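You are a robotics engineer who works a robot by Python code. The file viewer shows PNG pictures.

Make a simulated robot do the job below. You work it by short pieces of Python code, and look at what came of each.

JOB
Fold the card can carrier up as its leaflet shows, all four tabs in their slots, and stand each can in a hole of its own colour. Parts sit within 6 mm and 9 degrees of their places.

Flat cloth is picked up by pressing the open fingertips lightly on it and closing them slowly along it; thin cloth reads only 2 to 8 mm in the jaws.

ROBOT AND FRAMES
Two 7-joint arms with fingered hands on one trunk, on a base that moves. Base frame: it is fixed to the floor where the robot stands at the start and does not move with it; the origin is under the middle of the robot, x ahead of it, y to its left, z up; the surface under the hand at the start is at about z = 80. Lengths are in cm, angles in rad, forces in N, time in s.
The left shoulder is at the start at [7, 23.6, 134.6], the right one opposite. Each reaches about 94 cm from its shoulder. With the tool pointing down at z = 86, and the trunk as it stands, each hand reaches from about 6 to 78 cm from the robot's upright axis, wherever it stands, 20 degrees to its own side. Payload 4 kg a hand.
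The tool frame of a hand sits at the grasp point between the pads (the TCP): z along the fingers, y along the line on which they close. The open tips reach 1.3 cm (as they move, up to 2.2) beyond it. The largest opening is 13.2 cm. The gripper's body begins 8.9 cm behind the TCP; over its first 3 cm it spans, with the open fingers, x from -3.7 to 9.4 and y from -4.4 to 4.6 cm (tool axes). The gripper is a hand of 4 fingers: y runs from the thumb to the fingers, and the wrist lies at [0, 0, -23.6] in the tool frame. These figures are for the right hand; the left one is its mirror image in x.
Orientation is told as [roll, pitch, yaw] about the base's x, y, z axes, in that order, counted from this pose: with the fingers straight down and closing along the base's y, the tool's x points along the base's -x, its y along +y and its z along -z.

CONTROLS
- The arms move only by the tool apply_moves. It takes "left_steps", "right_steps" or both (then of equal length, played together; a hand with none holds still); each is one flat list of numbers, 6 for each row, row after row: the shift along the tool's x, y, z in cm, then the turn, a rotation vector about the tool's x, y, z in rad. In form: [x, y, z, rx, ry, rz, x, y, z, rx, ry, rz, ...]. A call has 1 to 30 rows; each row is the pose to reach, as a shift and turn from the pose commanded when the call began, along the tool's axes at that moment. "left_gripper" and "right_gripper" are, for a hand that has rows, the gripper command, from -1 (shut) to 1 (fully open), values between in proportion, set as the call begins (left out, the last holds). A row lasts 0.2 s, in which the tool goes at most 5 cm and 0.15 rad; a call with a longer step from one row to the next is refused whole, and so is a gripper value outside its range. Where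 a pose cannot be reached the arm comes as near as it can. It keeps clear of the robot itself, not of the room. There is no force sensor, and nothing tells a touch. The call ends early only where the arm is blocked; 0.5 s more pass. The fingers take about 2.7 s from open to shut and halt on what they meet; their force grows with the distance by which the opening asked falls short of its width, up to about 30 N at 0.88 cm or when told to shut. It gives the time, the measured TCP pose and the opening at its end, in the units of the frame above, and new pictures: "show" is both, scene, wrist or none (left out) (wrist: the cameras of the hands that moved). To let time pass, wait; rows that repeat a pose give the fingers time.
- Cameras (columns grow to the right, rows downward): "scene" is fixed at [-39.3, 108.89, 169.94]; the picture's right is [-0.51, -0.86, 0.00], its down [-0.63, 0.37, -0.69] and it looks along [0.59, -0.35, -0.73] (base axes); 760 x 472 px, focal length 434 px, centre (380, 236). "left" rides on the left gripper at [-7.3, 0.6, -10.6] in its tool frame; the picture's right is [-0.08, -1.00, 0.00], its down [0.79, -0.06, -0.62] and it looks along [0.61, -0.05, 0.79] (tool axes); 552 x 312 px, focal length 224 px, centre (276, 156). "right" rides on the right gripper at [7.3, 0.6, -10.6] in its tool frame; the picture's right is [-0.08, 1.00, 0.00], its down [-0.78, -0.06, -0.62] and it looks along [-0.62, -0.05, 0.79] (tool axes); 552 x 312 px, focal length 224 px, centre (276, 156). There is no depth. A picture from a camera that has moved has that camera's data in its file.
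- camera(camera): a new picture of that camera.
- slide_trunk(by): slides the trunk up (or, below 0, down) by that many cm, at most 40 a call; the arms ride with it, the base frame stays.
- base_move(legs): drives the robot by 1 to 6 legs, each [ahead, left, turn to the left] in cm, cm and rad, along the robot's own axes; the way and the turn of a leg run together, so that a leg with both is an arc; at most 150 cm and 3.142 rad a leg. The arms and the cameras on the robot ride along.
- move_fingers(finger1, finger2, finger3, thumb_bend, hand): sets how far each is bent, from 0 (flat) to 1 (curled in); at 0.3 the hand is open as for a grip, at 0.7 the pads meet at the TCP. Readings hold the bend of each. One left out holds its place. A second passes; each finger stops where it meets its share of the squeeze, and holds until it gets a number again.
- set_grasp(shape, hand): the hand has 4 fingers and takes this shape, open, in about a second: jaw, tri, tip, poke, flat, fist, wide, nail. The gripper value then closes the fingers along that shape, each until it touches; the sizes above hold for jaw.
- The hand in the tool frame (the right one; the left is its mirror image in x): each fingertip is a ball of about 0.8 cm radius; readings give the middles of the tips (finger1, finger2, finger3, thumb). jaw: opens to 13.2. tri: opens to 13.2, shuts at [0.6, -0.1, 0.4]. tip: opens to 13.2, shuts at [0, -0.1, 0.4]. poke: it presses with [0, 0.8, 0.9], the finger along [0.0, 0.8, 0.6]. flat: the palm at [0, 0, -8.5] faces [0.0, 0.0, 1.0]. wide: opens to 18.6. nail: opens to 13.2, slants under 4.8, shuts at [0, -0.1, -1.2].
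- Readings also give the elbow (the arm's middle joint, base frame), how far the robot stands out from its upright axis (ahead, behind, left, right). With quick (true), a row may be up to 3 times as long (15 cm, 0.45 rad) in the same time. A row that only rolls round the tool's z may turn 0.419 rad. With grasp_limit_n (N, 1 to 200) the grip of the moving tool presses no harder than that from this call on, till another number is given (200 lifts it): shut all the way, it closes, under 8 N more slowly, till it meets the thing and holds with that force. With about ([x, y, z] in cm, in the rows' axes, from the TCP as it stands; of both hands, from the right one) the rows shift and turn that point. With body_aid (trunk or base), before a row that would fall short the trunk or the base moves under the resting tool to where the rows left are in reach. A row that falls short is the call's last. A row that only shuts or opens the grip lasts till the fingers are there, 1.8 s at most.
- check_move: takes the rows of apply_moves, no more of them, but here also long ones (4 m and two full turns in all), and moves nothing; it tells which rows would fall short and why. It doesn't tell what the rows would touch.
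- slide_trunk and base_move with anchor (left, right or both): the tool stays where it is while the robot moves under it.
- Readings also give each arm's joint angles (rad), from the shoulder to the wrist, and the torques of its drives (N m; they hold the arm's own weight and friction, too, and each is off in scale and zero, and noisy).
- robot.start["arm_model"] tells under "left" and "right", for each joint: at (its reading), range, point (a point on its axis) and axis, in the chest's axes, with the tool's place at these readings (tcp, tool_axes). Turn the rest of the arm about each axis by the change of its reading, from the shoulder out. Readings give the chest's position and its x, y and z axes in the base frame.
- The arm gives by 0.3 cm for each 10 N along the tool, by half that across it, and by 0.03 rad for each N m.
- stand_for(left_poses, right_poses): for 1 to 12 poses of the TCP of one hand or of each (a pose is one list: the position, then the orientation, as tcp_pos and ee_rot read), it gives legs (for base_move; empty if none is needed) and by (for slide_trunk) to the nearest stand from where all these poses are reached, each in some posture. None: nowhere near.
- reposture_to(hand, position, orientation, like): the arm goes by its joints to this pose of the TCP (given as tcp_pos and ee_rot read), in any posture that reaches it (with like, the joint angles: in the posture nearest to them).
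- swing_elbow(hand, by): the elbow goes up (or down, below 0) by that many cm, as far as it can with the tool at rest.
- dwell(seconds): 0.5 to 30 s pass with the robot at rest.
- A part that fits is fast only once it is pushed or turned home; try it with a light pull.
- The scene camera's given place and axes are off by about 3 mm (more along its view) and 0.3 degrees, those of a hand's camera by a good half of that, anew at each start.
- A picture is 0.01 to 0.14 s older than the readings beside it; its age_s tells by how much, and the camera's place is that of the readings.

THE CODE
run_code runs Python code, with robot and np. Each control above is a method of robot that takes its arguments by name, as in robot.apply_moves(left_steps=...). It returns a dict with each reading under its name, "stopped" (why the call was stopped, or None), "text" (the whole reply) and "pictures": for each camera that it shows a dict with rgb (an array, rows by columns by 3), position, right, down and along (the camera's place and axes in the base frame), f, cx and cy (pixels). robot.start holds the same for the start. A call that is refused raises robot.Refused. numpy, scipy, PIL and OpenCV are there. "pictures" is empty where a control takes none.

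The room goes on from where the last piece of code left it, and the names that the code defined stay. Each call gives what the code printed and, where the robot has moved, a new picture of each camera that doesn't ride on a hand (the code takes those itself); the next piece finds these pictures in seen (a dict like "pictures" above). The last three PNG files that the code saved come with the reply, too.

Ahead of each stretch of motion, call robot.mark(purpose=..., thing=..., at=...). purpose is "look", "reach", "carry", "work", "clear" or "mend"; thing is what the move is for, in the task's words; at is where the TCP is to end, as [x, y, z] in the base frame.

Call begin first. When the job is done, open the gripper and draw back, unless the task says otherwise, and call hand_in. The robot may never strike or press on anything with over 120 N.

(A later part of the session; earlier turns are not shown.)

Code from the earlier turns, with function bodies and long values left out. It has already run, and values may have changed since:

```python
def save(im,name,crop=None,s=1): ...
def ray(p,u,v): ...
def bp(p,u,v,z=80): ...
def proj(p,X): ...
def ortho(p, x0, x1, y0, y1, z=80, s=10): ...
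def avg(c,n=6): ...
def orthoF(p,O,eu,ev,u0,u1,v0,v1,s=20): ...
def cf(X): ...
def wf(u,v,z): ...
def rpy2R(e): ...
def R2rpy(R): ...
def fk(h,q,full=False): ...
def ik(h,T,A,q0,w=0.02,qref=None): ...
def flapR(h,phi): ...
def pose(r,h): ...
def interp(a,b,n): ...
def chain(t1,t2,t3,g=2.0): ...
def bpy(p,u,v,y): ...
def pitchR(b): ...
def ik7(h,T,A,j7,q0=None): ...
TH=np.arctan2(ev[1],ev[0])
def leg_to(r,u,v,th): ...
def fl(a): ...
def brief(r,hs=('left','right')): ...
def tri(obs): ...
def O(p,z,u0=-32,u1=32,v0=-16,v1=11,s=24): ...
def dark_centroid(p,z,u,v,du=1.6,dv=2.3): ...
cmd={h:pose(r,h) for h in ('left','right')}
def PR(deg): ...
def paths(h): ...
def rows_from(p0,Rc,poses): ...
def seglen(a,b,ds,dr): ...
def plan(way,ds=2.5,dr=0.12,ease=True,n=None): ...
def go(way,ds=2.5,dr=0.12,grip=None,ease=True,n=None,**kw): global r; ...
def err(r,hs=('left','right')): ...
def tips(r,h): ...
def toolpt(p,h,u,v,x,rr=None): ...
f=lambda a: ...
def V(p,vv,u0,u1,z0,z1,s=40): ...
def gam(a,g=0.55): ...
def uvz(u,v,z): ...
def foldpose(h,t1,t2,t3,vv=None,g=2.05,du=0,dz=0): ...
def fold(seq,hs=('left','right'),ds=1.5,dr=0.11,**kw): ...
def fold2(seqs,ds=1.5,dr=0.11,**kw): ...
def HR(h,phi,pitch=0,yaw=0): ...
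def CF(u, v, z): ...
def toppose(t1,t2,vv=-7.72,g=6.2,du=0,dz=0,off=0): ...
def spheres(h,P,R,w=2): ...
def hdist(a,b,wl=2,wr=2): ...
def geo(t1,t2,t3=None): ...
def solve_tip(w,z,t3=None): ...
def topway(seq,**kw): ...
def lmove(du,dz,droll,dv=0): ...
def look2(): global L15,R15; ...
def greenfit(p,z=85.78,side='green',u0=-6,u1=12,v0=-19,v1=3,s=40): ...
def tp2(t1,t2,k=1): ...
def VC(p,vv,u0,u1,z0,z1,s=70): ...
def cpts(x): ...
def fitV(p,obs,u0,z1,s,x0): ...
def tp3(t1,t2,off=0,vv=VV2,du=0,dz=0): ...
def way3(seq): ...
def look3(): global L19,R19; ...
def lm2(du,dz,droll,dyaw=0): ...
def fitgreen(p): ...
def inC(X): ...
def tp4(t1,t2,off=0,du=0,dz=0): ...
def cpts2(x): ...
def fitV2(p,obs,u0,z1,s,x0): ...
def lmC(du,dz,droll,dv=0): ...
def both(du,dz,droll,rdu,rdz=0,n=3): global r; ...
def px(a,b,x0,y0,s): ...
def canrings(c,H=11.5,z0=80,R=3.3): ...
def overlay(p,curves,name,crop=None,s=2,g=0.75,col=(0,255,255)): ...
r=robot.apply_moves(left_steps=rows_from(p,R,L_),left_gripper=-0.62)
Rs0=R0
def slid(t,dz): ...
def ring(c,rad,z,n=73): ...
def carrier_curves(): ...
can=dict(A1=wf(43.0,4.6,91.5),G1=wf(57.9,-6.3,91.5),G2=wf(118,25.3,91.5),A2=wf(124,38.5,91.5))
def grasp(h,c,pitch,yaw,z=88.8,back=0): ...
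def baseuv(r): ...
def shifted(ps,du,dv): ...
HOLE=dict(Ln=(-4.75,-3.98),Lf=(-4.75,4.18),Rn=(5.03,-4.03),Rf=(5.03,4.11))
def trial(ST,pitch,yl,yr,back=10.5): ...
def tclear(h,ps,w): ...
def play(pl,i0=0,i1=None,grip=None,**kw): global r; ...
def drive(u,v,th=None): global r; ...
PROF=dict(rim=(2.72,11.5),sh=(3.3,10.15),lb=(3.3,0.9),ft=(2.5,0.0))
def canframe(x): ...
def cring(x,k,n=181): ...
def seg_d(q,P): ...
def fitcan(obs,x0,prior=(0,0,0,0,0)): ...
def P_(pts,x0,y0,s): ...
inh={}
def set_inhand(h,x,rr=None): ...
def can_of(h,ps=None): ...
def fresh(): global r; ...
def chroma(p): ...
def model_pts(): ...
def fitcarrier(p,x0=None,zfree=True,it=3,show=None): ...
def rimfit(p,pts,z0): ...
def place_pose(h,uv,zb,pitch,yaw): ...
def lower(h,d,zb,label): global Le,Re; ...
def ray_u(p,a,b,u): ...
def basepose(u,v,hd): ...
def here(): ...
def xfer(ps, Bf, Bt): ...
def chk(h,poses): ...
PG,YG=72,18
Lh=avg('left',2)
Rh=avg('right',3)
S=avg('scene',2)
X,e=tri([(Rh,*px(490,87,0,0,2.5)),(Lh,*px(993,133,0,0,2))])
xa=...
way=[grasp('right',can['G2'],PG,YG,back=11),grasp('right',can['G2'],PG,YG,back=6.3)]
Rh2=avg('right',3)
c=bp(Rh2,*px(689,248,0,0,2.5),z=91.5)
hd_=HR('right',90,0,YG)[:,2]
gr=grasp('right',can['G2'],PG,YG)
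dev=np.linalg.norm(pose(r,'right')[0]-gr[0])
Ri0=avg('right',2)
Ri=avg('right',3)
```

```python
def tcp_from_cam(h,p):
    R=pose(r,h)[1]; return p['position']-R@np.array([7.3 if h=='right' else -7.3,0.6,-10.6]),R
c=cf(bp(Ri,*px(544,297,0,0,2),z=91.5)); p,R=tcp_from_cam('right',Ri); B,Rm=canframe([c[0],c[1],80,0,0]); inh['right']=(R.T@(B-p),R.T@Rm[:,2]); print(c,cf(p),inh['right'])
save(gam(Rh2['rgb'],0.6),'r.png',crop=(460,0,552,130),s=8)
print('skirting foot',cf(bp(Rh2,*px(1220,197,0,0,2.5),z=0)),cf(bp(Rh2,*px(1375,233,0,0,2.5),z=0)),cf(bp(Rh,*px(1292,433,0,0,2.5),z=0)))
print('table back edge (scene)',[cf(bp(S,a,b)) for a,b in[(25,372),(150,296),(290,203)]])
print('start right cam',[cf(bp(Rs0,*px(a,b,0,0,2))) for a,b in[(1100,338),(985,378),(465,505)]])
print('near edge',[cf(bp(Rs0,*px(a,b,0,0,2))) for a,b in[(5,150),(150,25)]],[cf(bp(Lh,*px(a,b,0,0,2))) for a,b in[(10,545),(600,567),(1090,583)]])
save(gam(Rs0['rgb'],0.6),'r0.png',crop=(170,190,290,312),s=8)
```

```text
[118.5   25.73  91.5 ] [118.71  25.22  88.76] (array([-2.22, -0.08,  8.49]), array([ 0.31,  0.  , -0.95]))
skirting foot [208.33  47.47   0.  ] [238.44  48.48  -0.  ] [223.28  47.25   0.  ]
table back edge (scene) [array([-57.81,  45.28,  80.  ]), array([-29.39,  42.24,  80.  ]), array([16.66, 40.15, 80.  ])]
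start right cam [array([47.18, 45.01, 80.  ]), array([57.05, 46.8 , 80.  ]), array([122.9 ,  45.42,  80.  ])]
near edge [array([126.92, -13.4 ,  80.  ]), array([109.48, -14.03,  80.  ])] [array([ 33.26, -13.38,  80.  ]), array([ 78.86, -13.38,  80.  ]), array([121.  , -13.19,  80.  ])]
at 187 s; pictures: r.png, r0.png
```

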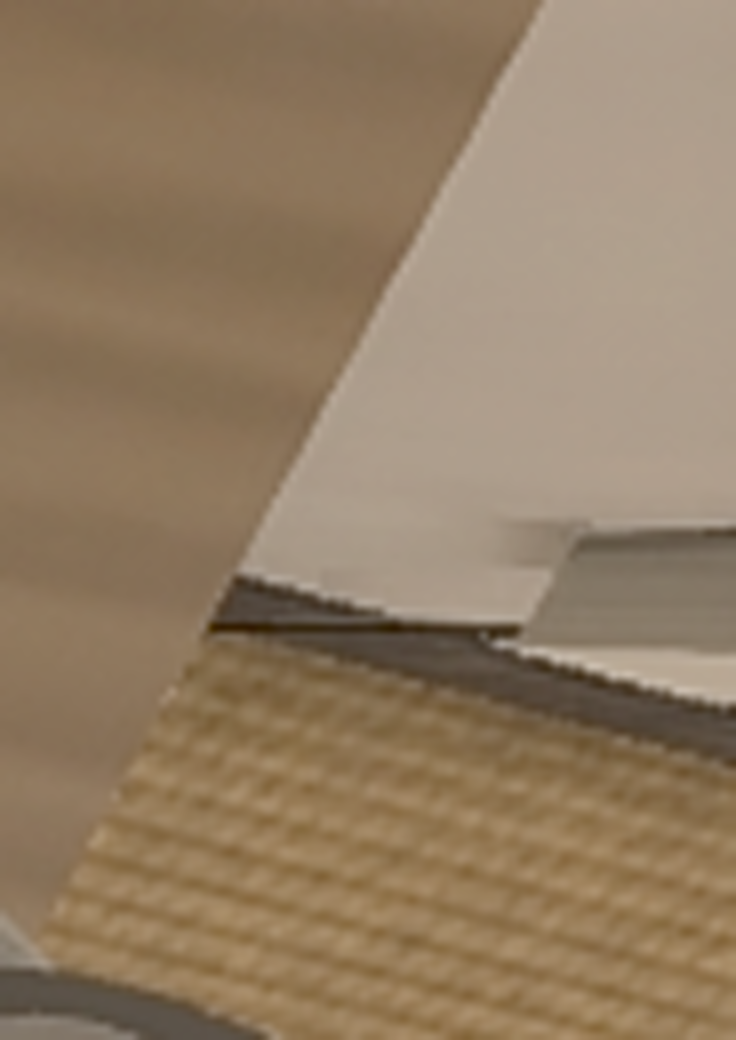

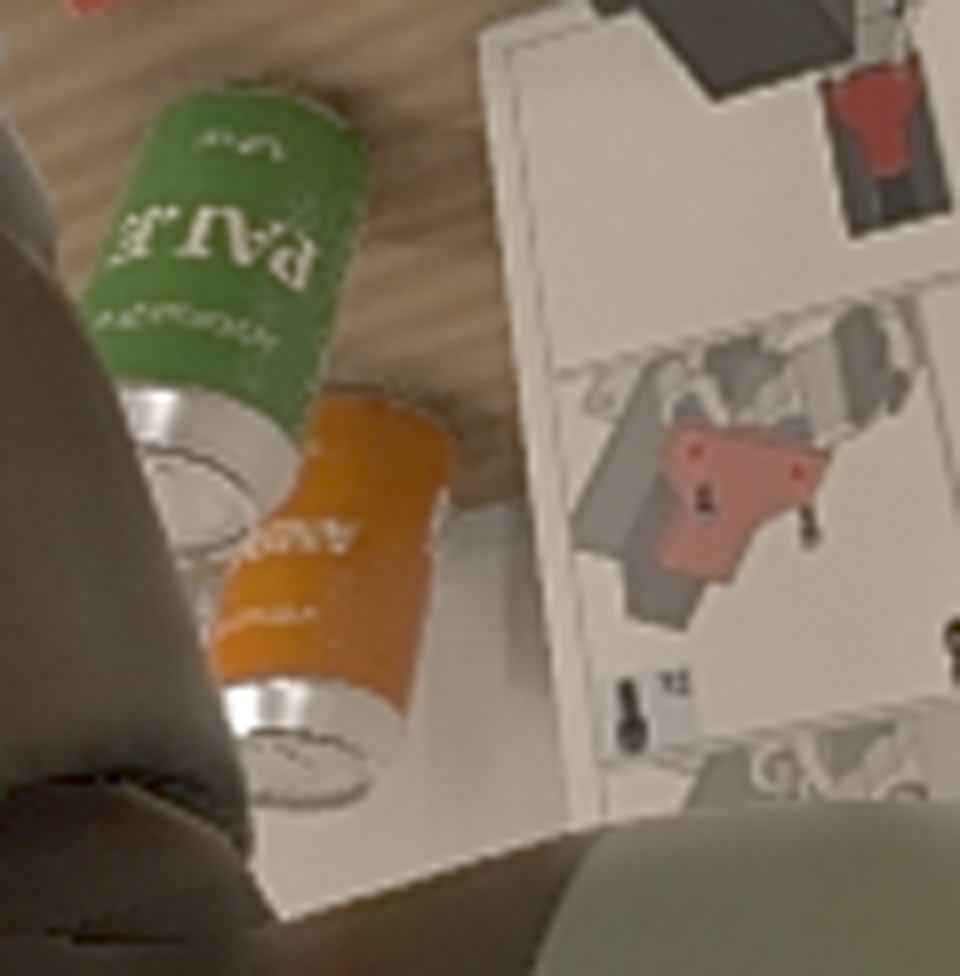

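```python
PA,YA=60,-10; STF=(113,-39,-20); BF=basepose(*STF); Bn=here()
lw=xfer((wf(121,24,102),HR('left',90,PA,YA)),BF,Bn)
gA=[xfer(grasp('left',can['A2'],PA,YA,back=b),BF,Bn) for b in(11,6.5,0)]
print(cf(lw[0]),chk('left',[lw]+gA+[(gA[-1][0]+[0,0,4],gA[-1][1]),lw]))
pr_,Rr=cmd['right']; pl_,Rl=cmd['left']; hold=(pr_+uvz(3,-3,13),Rr)
robot.mark(purpose='carry',thing='far green can',at=[float(x) for x in hold[0]])
go({'right':[(pr_+[0,0,3.5],Rr),hold],'left':[(pl_+0.25*(lw[0]-pl_),Rl),lw]},3.2); err(r); brief(r); print(r['right_fingertips'])
if not r['stopped']:
    robot.mark(purpose='reach',thing='far orange can',at=[float(x) for x in grasp('left',can['A2'],PA,YA)[0]])
    drive(STF[0],STF[1],TH+np.radians(STF[2])); brief(r)
Lj=avg('left',3); overlay(Lj,canrings(can['A2']),'l.png',None,2.5,0.8)
```

```text
[ 92.12  20.31 102.  ] every row is in reach
left uvz [ 92.19  20.36 102.11] dev [0.07 0.05 0.11] rot(u,v,z) deg [-0.06  0.14  0.11] w 10.27 tq [14.04, -2.27, 3.37, 7.14, 0.29, 0.65, 0.06]
right uvz [121.63  22.07 101.8 ] dev [ 0.03 -0.11  0.  ] rot(u,v,z) deg [ 0.28 -0.14 -0.25] w 5.48 tq [20.99, 0.4, 1.94, 8.34, -0.07, 0.8, 0.08]
t 189.5 stopped None
left uvz [ 92.19  20.36 102.11] w 10.27 q [0.436, 0.185, -0.506, 1.897, 0.218, -1.78, 2.025] tq [14.04, -2.27, 3.37, 7.14, 0.29, 0.65, 0.06] elb [ 77.55 -17.62 104.65]
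right uvz [121.63  22.07 101.8 ] w 5.48 q [0.513, 0.003, -0.237, 1.707, 0.431, -1.915, 1.096] tq [20.99, 0.4, 1.94, 8.34, -0.07, 0.8, 0.08] elb [128.99 -15.21 105.89]
[[2.22, 2.97, 0.53], [-0.02, 3.76, 0.42], [-2.32, 2.97, 0.45], [0.01, -3.94, 0.33]]
stopped None (array([113.64, -39.11]), 0.017)
t 191.1 stopped None
left uvz [120.87  24.19 102.13] w 10.27 q [0.436, 0.187, -0.504, 1.899, 0.218, -1.78, 2.025] tq [15.04, -2.51, 3.05, 6.93, 0.24, 0.65, 0.09] elb [ 94.42  -6.84 104.65]
right uvz [149.16  15.9  101.84] w 5.48 q [0.515, 0.0, -0.232, 1.705, 0.433, -1.916, 1.093] tq [20.96, 1.78, 2.41, 8.56, -0.12, 0.86, 0.06] elb [143.44 -21.49 105.58]
at 191 s; pictures: scene, l.png
```

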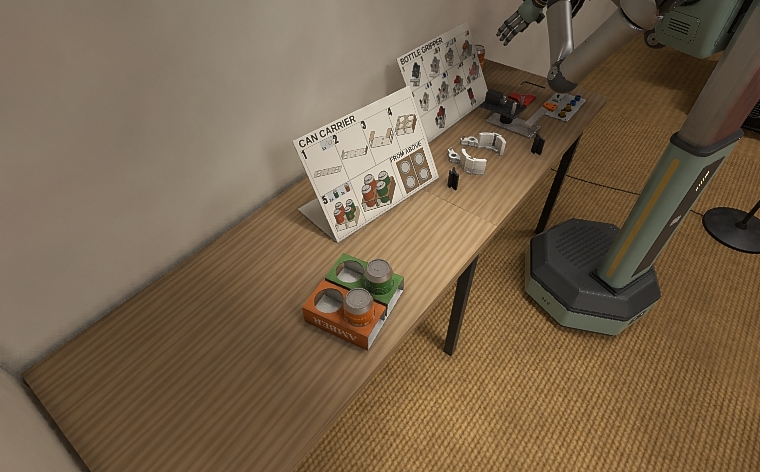

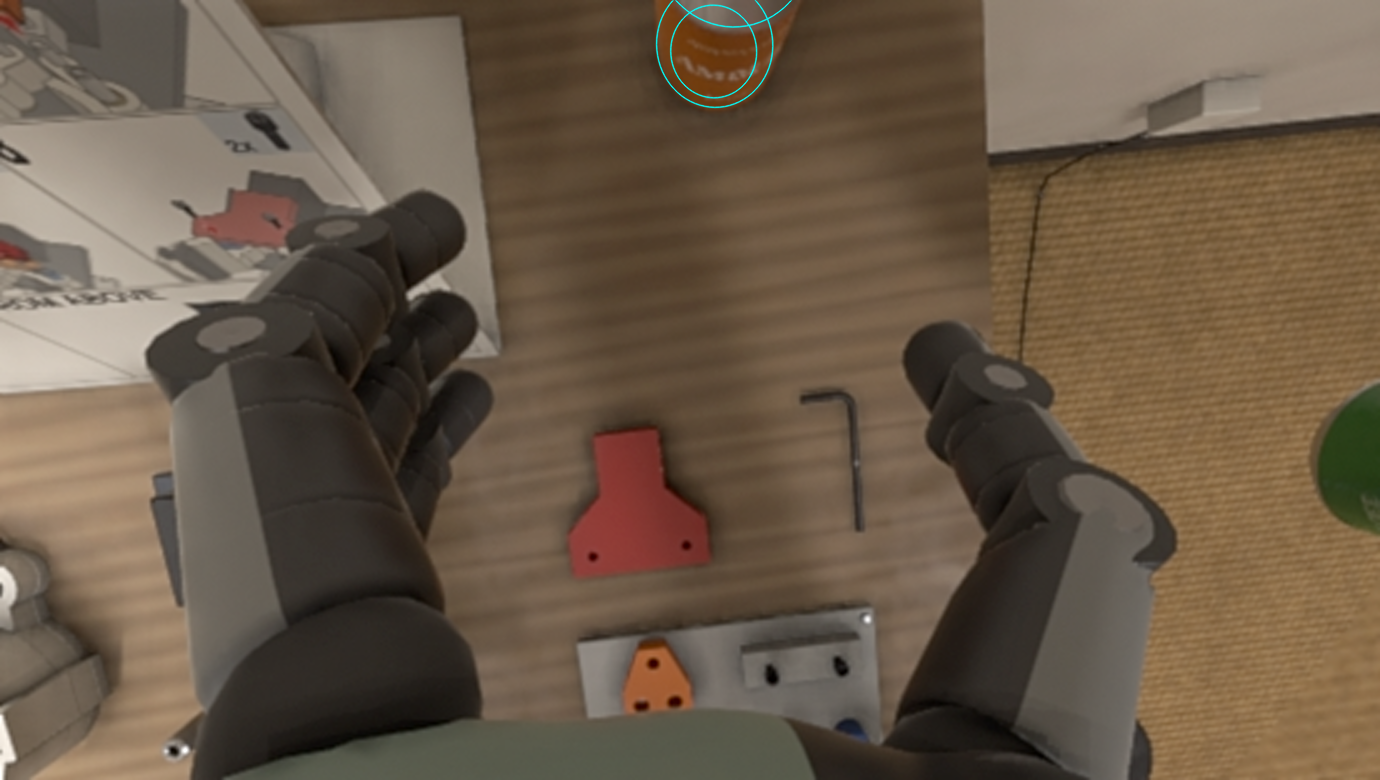

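```python
way=[grasp('left',can['A2'],PA,YA,z=88.7,back=12),grasp('left',can['A2'],PA,YA,z=88.7,back=7.0)]
go({'left':way},3); err(r,('left',)); brief(r,('left',))
Lj2=avg('left',3); overlay(Lj2,canrings(can['A2'])[:2],'l.png',None,2.5,0.8)
```

```text
left uvz [124.2   36.27  94.56] dev [ 0.11  0.13 -0.2 ] rot(u,v,z) deg [-0.03  0.01 -0.12] w 10.27 tq [19.35, -3.19, 1.95, 8.64, 0.21, 0.67, 0.08]
t 193.7 stopped None
left uvz [124.2   36.27  94.56] w 10.27 q [0.595, 0.026, -0.365, 1.319, 0.188, -1.407, 1.894] tq [19.35, -3.19, 1.95, 8.64, 0.21, 0.67, 0.08] elb [101.1   -4.1  107.33]
at 194 s; pictures: scene, l.png
```

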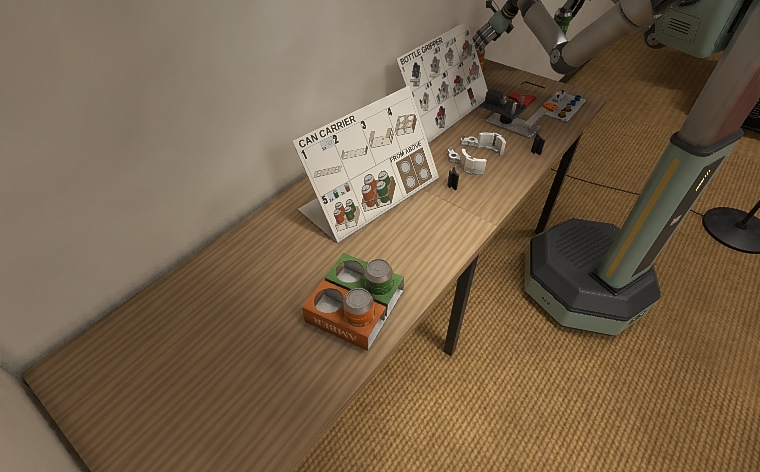

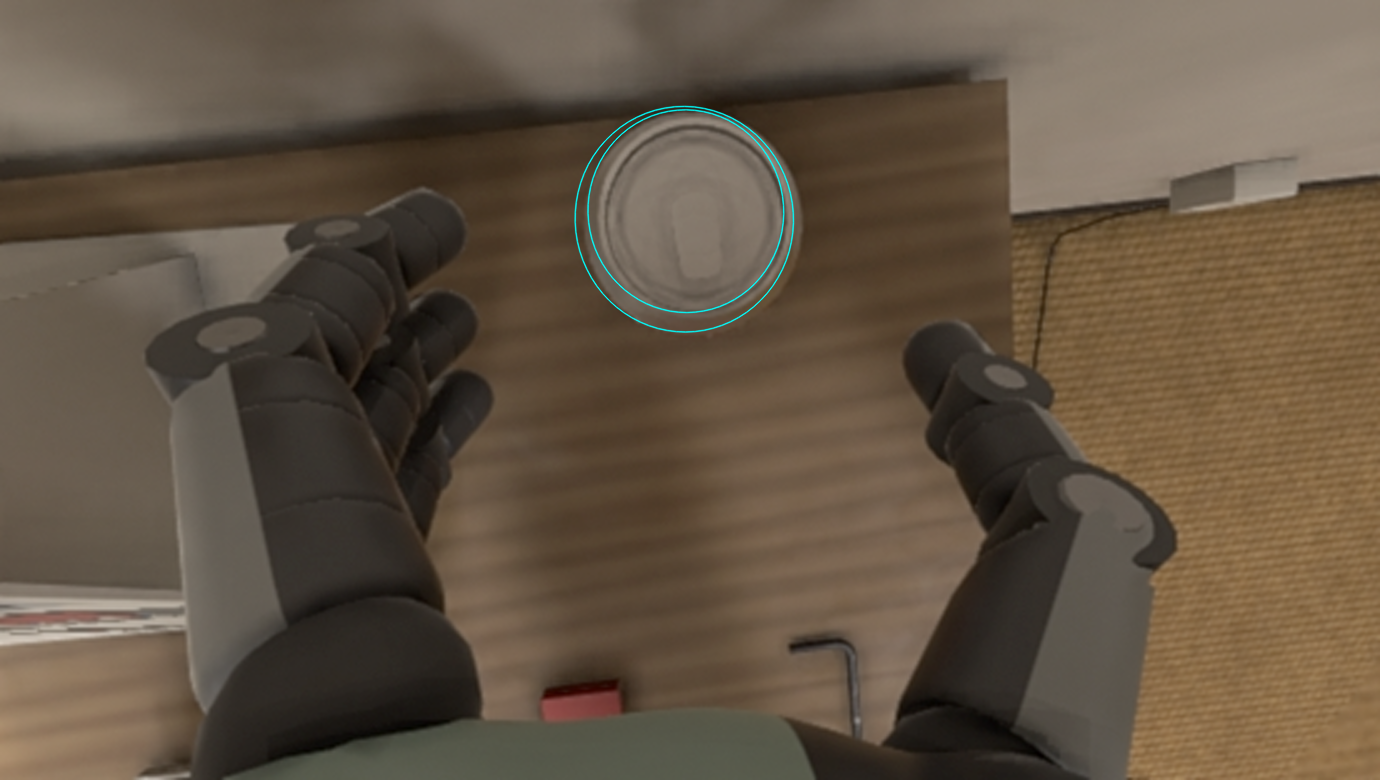

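```python
c=bp(Lj2,*px(693,215,0,0,2.5),z=91.5); print(cf(c),'back edge',cf(bp(Lj2,*px(800,98,0,0,2.5)))); hd_=HR('left',90,0,YA)[:,2]
can['A2']=c-0.3*hd_
gl=grasp('left',can['A2'],PA,YA,z=88.75)
go({'left':[gl]},2.0); err(r,('left',)); brief(r,('left',))
dev=np.linalg.norm(pose(r,'left')[0]-gl[0])
Lk0=avg('left',2); overlay(Lk0,canrings(can['A2'])[:2],'l0.png',None,2,0.8)
if dev<0.5:
    play({'left':[gl]},grip={'left':-1},grasp_limit_n=25); err(r,('left',)); print(r['left_fingertips'])
Lk1=avg('left',3); overlay(Lk1,canrings(can['A2'])[:2],'l.png',None,2,0.8)
```

```text
[124.93  39.74  91.5 ] back edge [131.1   46.31  80.  ]
left uvz [124.78  39.31  88.62] dev [-0.05  0.08 -0.13] rot(u,v,z) deg [-0.17  0.23 -0.  ] w 10.27 tq [20.36, -3.37, 0.7, 8.22, 0.43, 0.65, 0.14]
t 195.2 stopped None
left uvz [124.78  39.31  88.62] w 10.27 q [0.661, -0.026, -0.318, 1.023, 0.166, -1.189, 1.883] tq [20.36, -3.37, 0.7, 8.22, 0.43, 0.65, 0.14] elb [103.21  -2.97 109.15]
left uvz [124.99  39.15  88.59] dev [ 0.15 -0.08 -0.16] rot(u,v,z) deg [-0.17  0.23  0.11] w 5.56 tq [20.9, -3.12, 0.95, 8.79, 0.31, 0.5, 0.11]
[[-2.23, 3.41, 0.5], [0.0, 3.89, 0.52], [2.36, 3.45, 0.55], [-0.04, -3.74, 0.34]]
at 198 s; pictures: scene, l0.png, l.png
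```

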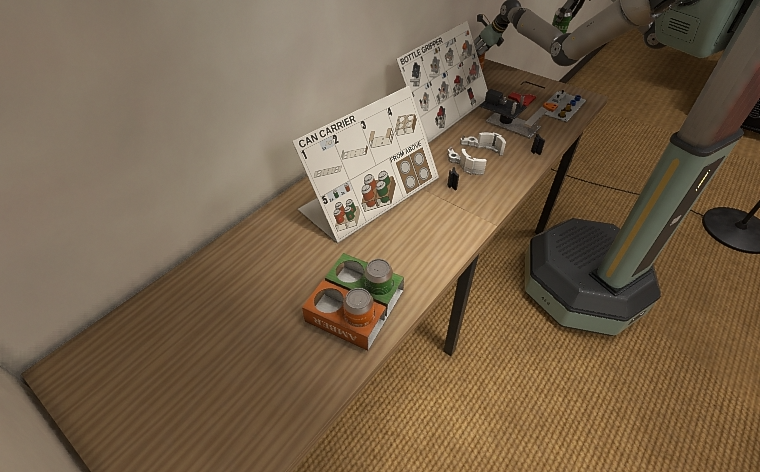

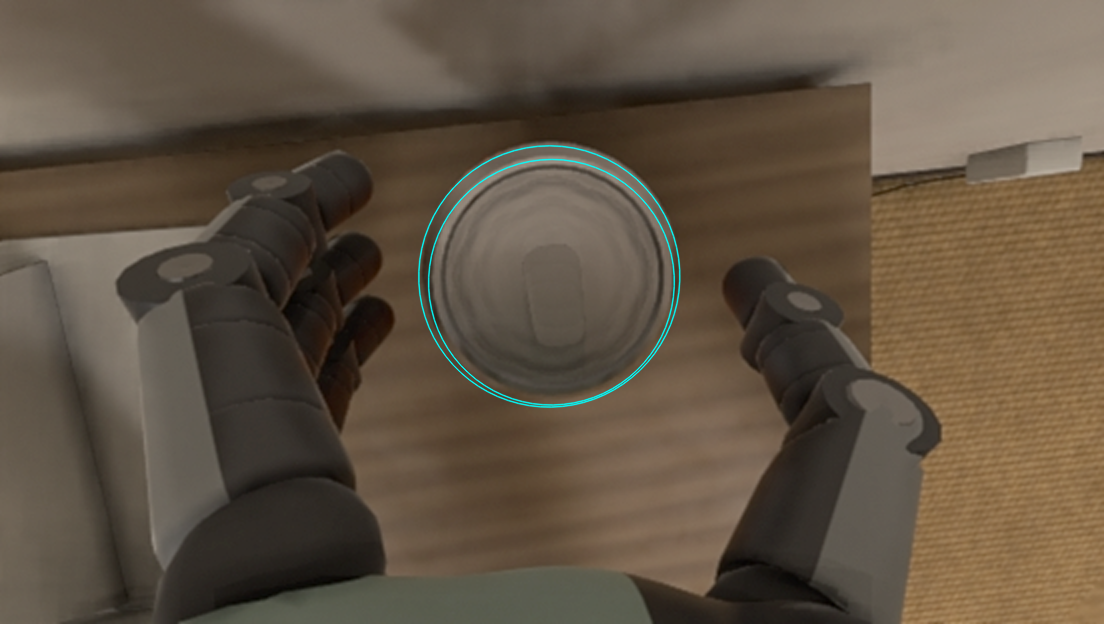

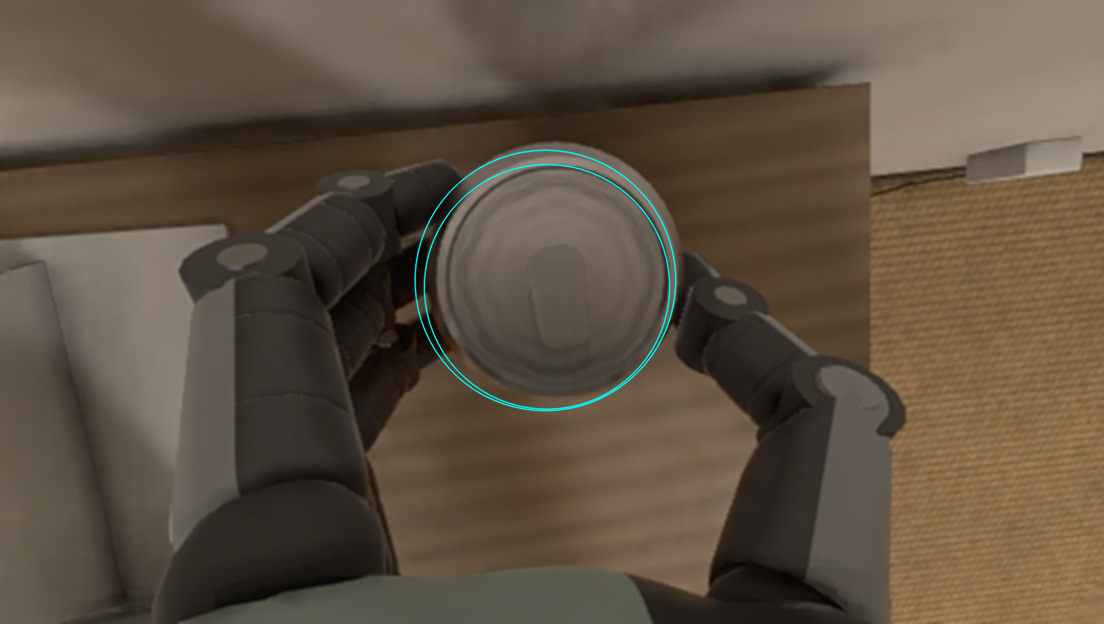

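```python
c=cf(bp(Lk1,*px(559,280,0,0,2),z=91.3)); p,R=tcp_from_cam('left',Lk1); B,Rm=canframe([c[0]-0.08,c[1],80,0.4,0]); inh['left']=(R.T@(B-p),R.T@Rm[:,2]); print(c,cf(p),inh['left'])
pl_,Rl=cmd['left']
way=[(pl_+uvz(0,-0.5,3.5),Rl),(wf(125,30,99),HR('left',90,PA,-16)),(wf(124,20,102.7),HR('left',90,PA,-30))]
print(chk('left',way), hdist(way[-1],cmd['right'],7,7))
robot.mark(purpose='carry',thing='far orange can and far green can',at=[float(x) for x in CF(*HOLE['Lf'],97.0)])
go({'left':way},3.2); err(r); brief(r); print(r['left_fingertips'],r['right_fingertips']); print(can_of('left'),can_of('right'))
Lm=avg('left',2); Rm_=avg('right',2); save(gam(Lm['rgb'],0.8),'l.png',s=2); save(gam(Rm_['rgb'],0.8),'r.png',s=2)
print(leg_to(r,3,-68,TH))
```

```text
[125.16  39.65  91.3 ] [125.1   39.28  88.49] (array([3.91, 0.06, 7.55]), array([-0.5 , -0.  , -0.87]))
every row is in reach 9.922362937821141
left uvz [124.    20.11 102.41] dev [-0.    0.11 -0.29] rot(u,v,z) deg [0.12 0.28 0.23] w 5.54 tq [14.31, -4.01, 0.99, 8.58, 0.09, 1.08, 0.14]
right uvz [149.54  15.99 101.82] dev [ 0.38  0.09 -0.02] rot(u,v,z) deg [0. 0. 0.] w 5.48 tq [20.74, 0.61, 1.91, 8.74, -0.05, 0.77, 0.11]
t 200.3 stopped None
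left uvz [124.    20.11 102.41] w 5.54 q [0.304, 0.014, -0.354, 2.002, 0.091, -1.763, 1.676] tq [14.31, -4.01, 0.99, 8.58, 0.09, 1.08, 0.14] elb [ 98.12 -12.25 102.33]
right uvz [149.54  15.99 101.82] w 5.48 q [0.515, 0.0, -0.234, 1.703, 0.433, -1.915, 1.094] tq [20.74, 0.61, 1.91, 8.74, -0.05, 0.77, 0.11] elb [143.93 -21.81 105.87]
[[-2.23, 3.41, 0.5], [0.0, 3.89, 0.52], [2.36, 3.45, 0.55], [-0.05, -3.73, 0.34]] [[2.22, 2.97, 0.53], [-0.02, 3.76, 0.42], [-2.32, 2.97, 0.45], [0.01, -3.94, 0.33]]
[124.1   20.5   93.92   0.38  -0.33] [149.48  16.51  93.06   0.17   0.17]
[-47.83720702008713, 104.52879513588425, 0.3475670293441972]
at 200 s; pictures: scene, l.png, r.png
```

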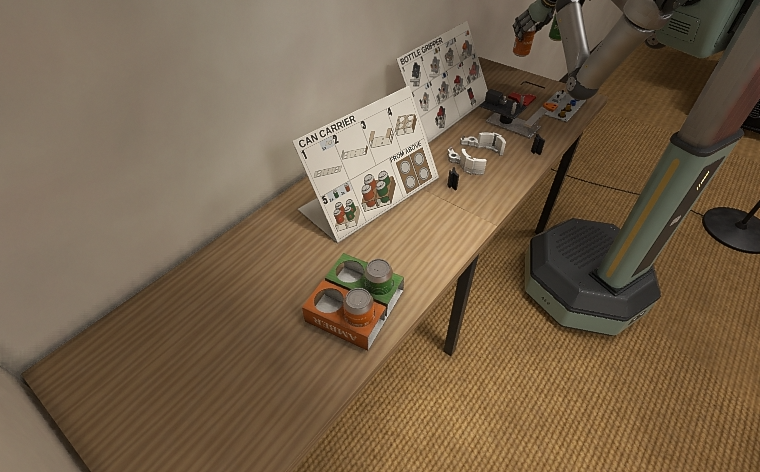

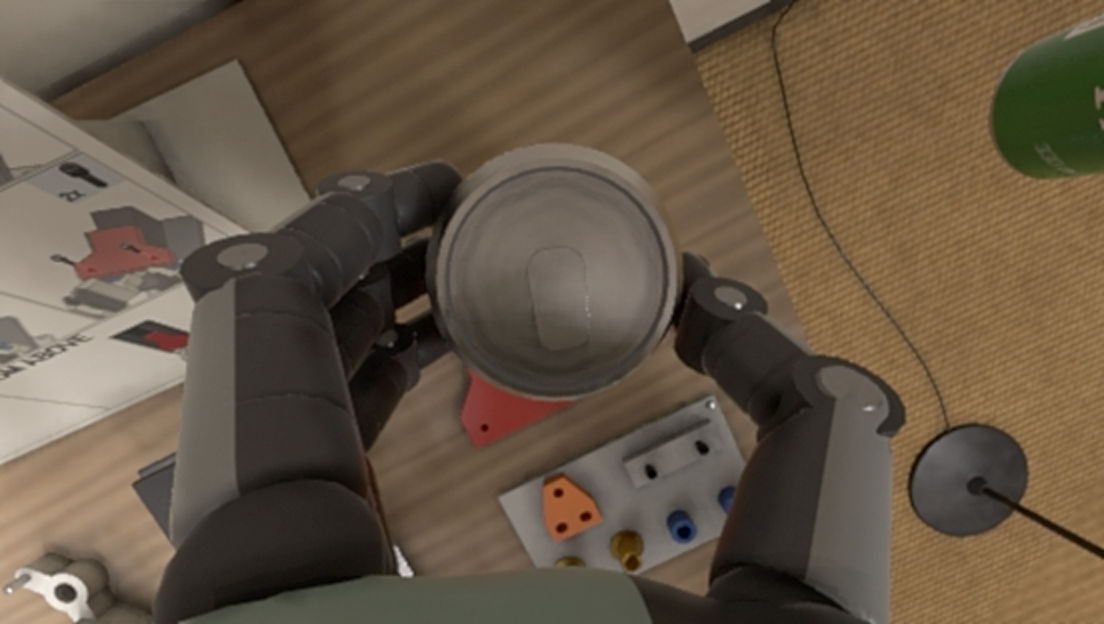

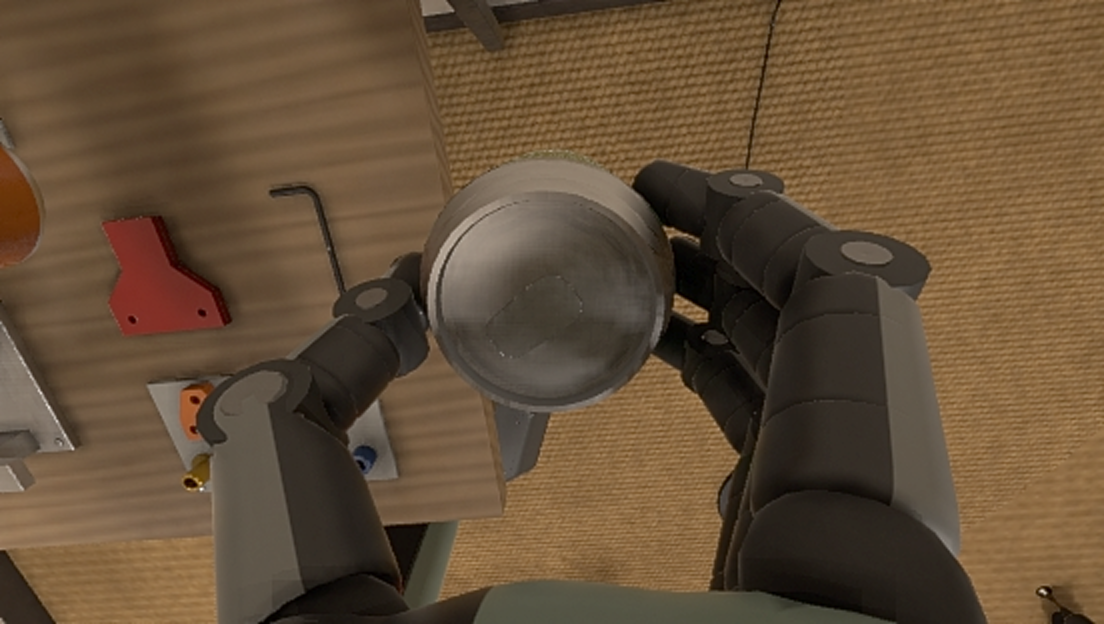

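```python
drive(3,-68); brief(r); print(r['left_fingertips'],r['right_fingertips'])
Ln_=avg('left',4); Rn_=avg('right',4); S=avg('scene',4)
cmd['left']=tcp_from_cam('left',Ln_); cmd['right']=tcp_from_cam('right',Rn_)
xl=can_of('left',cmd['left']); xg=can_of('right',cmd['right']); print(xl,xg)
CU,CV,YAW=0.22,0.3,11.6
cs=[cring(xl,k) for k in PROF]+[cring(xg,k) for k in PROF]
overlay(Ln_,carrier_curves()+cs,'l.png',None,2.5,0.8); overlay(Rn_,carrier_curves()+cs,'r.png',None,2.5,0.8)
overlay(S,carrier_curves()+cs,'s1.png',(290,150,510,370),5)
```

```text
stopped None (array([  2.56, -68.38]), 0.378)
t 206.5 stopped None
left uvz [ -7.84  -9.38 102.62] w 5.54 q [0.305, 0.012, -0.354, 2.0, 0.091, -1.766, 1.674] tq [14.31, -3.62, 0.97, 8.85, 0.15, 0.96, 0.09] elb [-20.52 -48.69 102.03]
right uvz [ 17.22  -4.47 101.67] w 5.43 q [0.515, 0.0, -0.234, 1.703, 0.433, -1.916, 1.094] tq [20.21, 1.12, 1.87, 8.73, -0.08, 0.74, 0.15] elb [ 24.73 -41.5  105.95]
[[-2.23, 3.41, 0.5], [0.0, 3.89, 0.52], [2.36, 3.45, 0.55], [-0.05, -3.73, 0.34]] [[2.22, 2.97, 0.53], [-0.02, 3.76, 0.42], [-2.32, 2.97, 0.45], [0.0, -3.87, 0.28]]
[-7.88 -9.02 94.1   0.39 -0.05] [17.   -3.98 93.01  0.15  0.23]
at 207 s; pictures: scene, l.png, r.png, s1.png
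```

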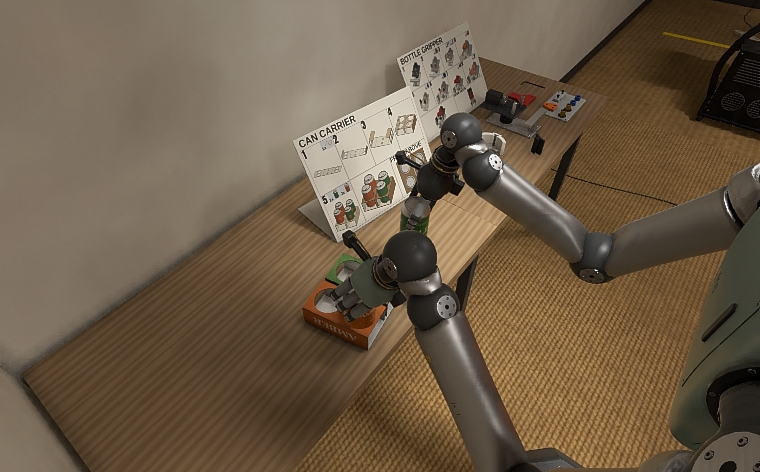

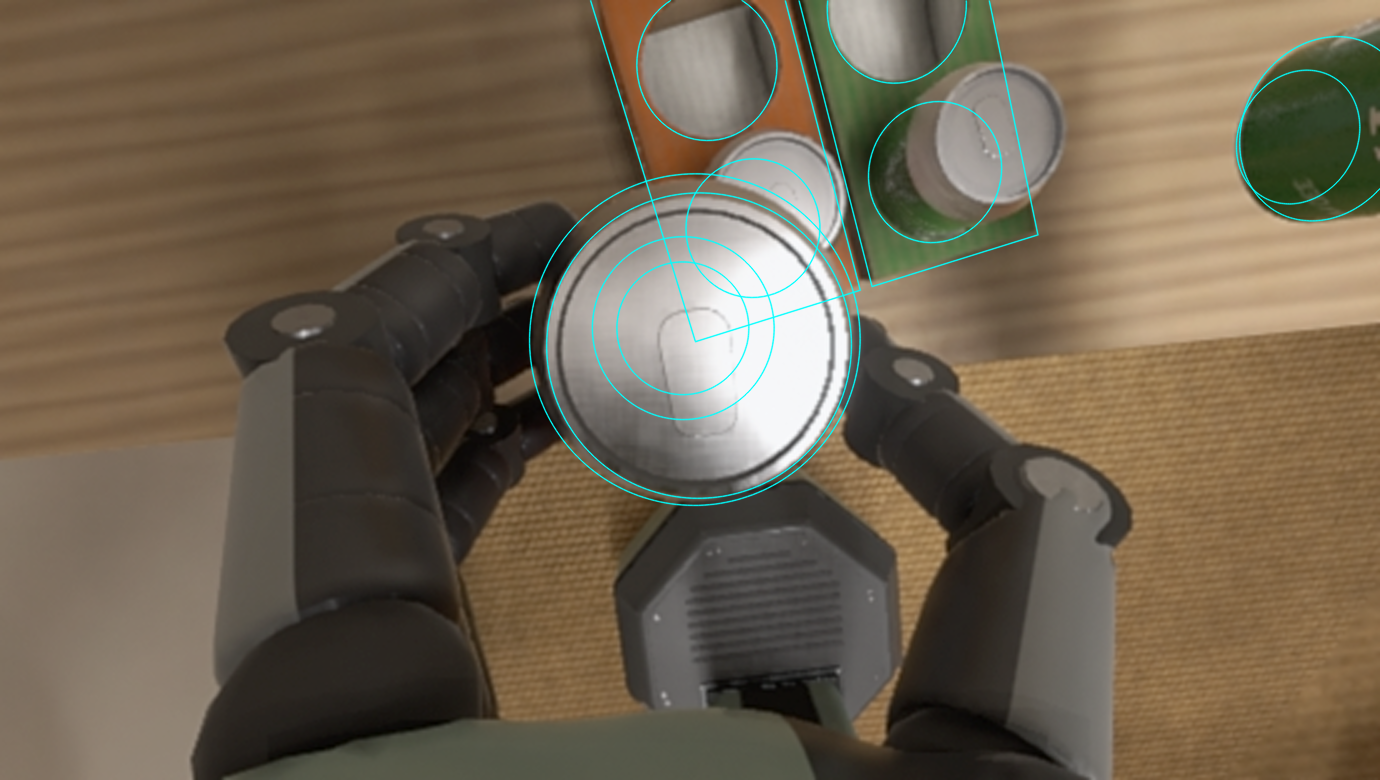

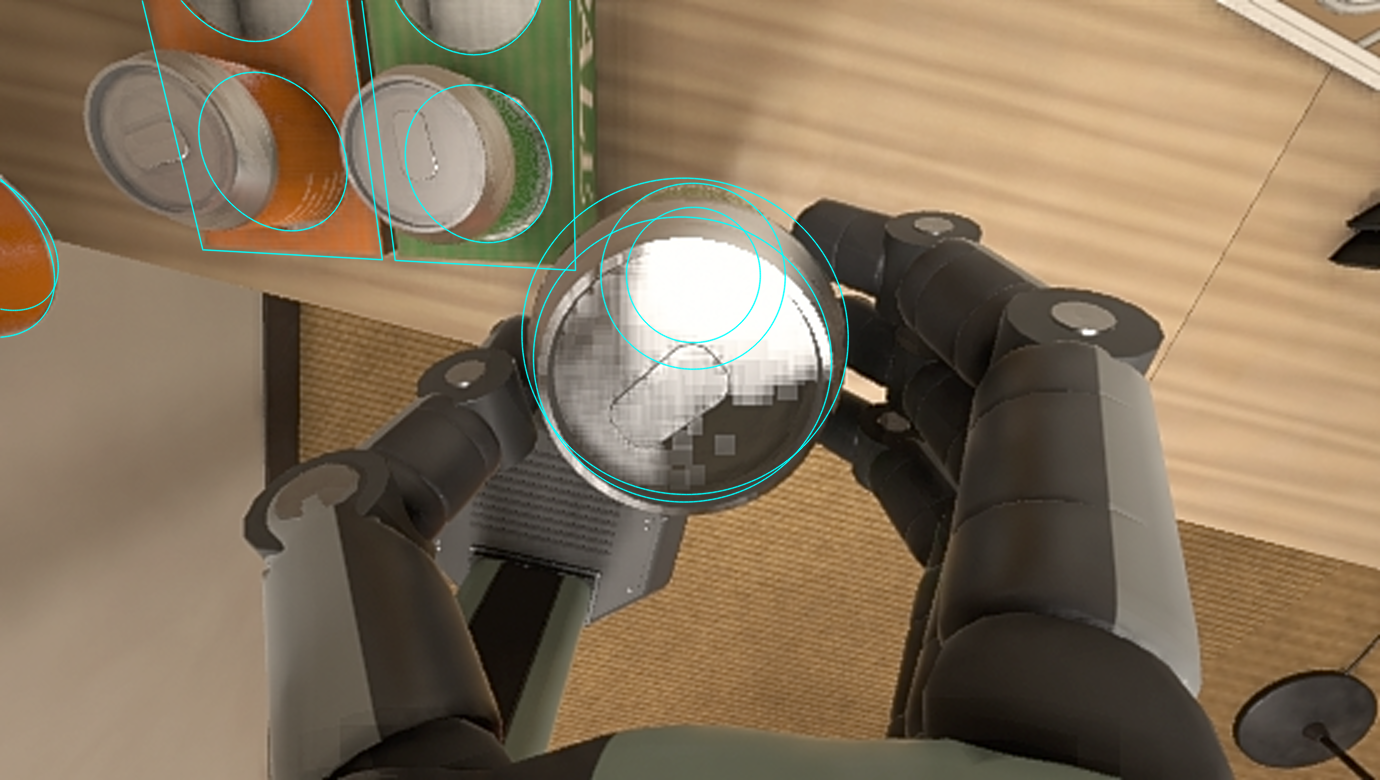

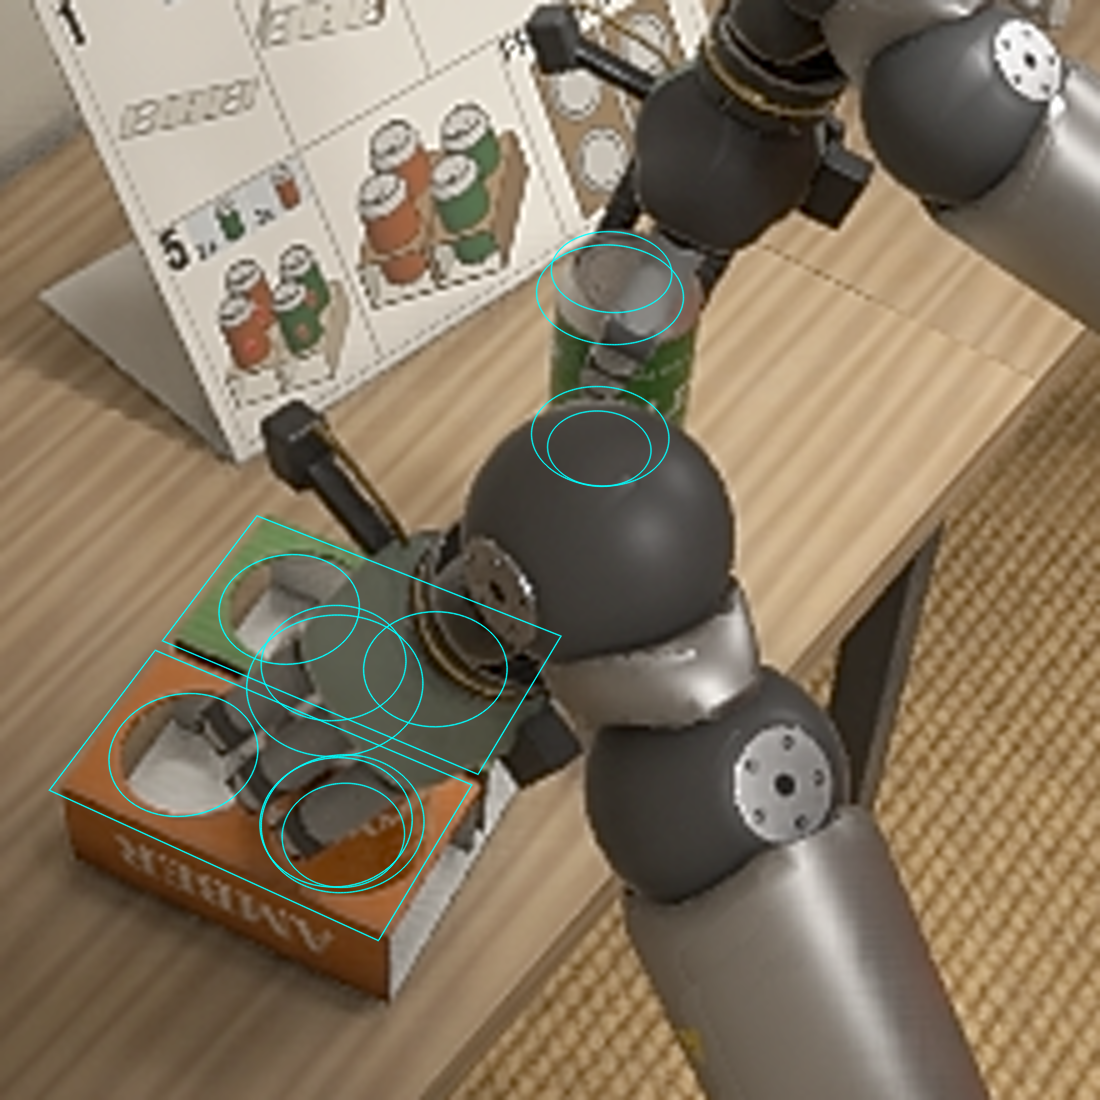

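```python
xL,hL=fitcarrier(Ln_); print(hL['Lf'])
Lk=dict(Ln_); Lk['position']=Ln_['position']+uvz(-0.17,-0.09,0.33)
obs=[(Rn_,'rim',P_([(686,237),(833,372),(688,513),(537,374),(790,274),(792,472),(580,472),(582,274)],0,0,2.5),1),
     (Rn_,'lb',P_([(695,186)],0,0,2.5),0.5),
     (Lk,'lb',P_([(1237,140),(1255,85),(1300,45),(1250,192),(1300,219)],0,0,2.5),0.7),(Lk,'side',P_([(1370,22),(1370,216)],0,0,2.5),1)]
xg=fitcan(obs,[17,-4.2,93.1,0,0],(0,0,3,0.3,0.3))
p,R=cmd['right']; B,Rm=canframe([xg[0],xg[1],93.05,xg[3],xg[4]]); inh['right']=(R.T@(B-p),R.T@Rm[:,2]); print(inh['right'])
tgt=(-5.2,3.55)
a=place_pose('left',(-5.7,2.6),93.9,PA,-10); b=place_pose('left',tgt,92.3,PA,-10); c_=place_pose('left',tgt,87.0,PA,-10)
print(chk('left',[a,b,c_,place_pose('left',tgt,80.1,PA,-10)]),hdist(c_,cmd['right'],7,7))
robot.mark(purpose='carry',thing='far orange can to the far orange hole',at=[float(x) for x in c_[0]])
go({'left':[a,b,c_]},2.8); err(r,('left',)); brief(r,('left',))
Lo=avg('left',4); Ro=avg('right',3); xl=can_of('left',tcp_from_cam('left',Lo)); print(xl,fitcarrier(Lo))
overlay(Lo,carrier_curves()+[cring(xl,k) for k in('rim',)],'l.png',None,2.5,0.8); overlay(Ro,carrier_curves()+[cring(xl,k) for k in PROF],'r.png',(0,0,276,156),5,0.8)
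```

```text
carrier [ 0.51  0.65 11.6  85.19  0.15] n 50 mad 0.028
[-4.98  3.79 85.19]
can [16.99 -4.07 93.04  0.9  -0.66] top [ 17.17  -4.2  104.54] tilt 1.1 lowest 93.0 rms 0.38
(array([-2.28, -0.11,  8.43]), array([ 0.29,  0.01, -0.96]))
every row is in reach 10.432351951129116
left uvz [-5.13  3.19 95.49] dev [ 0.11  0.01 -0.  ] rot(u,v,z) deg [0.17 0.02 0.03] w 5.57 tq [19.0, -5.05, -0.31, 10.31, 0.16, 0.92, 0.12]
t 208.6 stopped None
left uvz [-5.13  3.19 95.49] w 5.57 q [0.517, -0.11, -0.281, 1.419, 0.106, -1.419, 1.587] tq [19.0, -5.05, -0.31, 10.31, 0.16, 0.92, 0.12] elb [-16.56 -42.48 106.06]
carrier [ 0.28  0.11 13.9  86.29  0.  ] n 34 mad 0.051
[-5.01  3.48 86.9   0.02 -0.17] (array([ 0.28,  0.11, 13.9 , 86.29]), {'Ln': array([-3.38, -4.89, 86.29]), 'Lf': array([-5.34,  3.03, 86.29]), 'Rn': array([ 6.13, -2.59, 86.29]), 'Rf': array([ 4.18,  5.31, 86.29])})
at 209 s; pictures: scene, l.png, r.png
```

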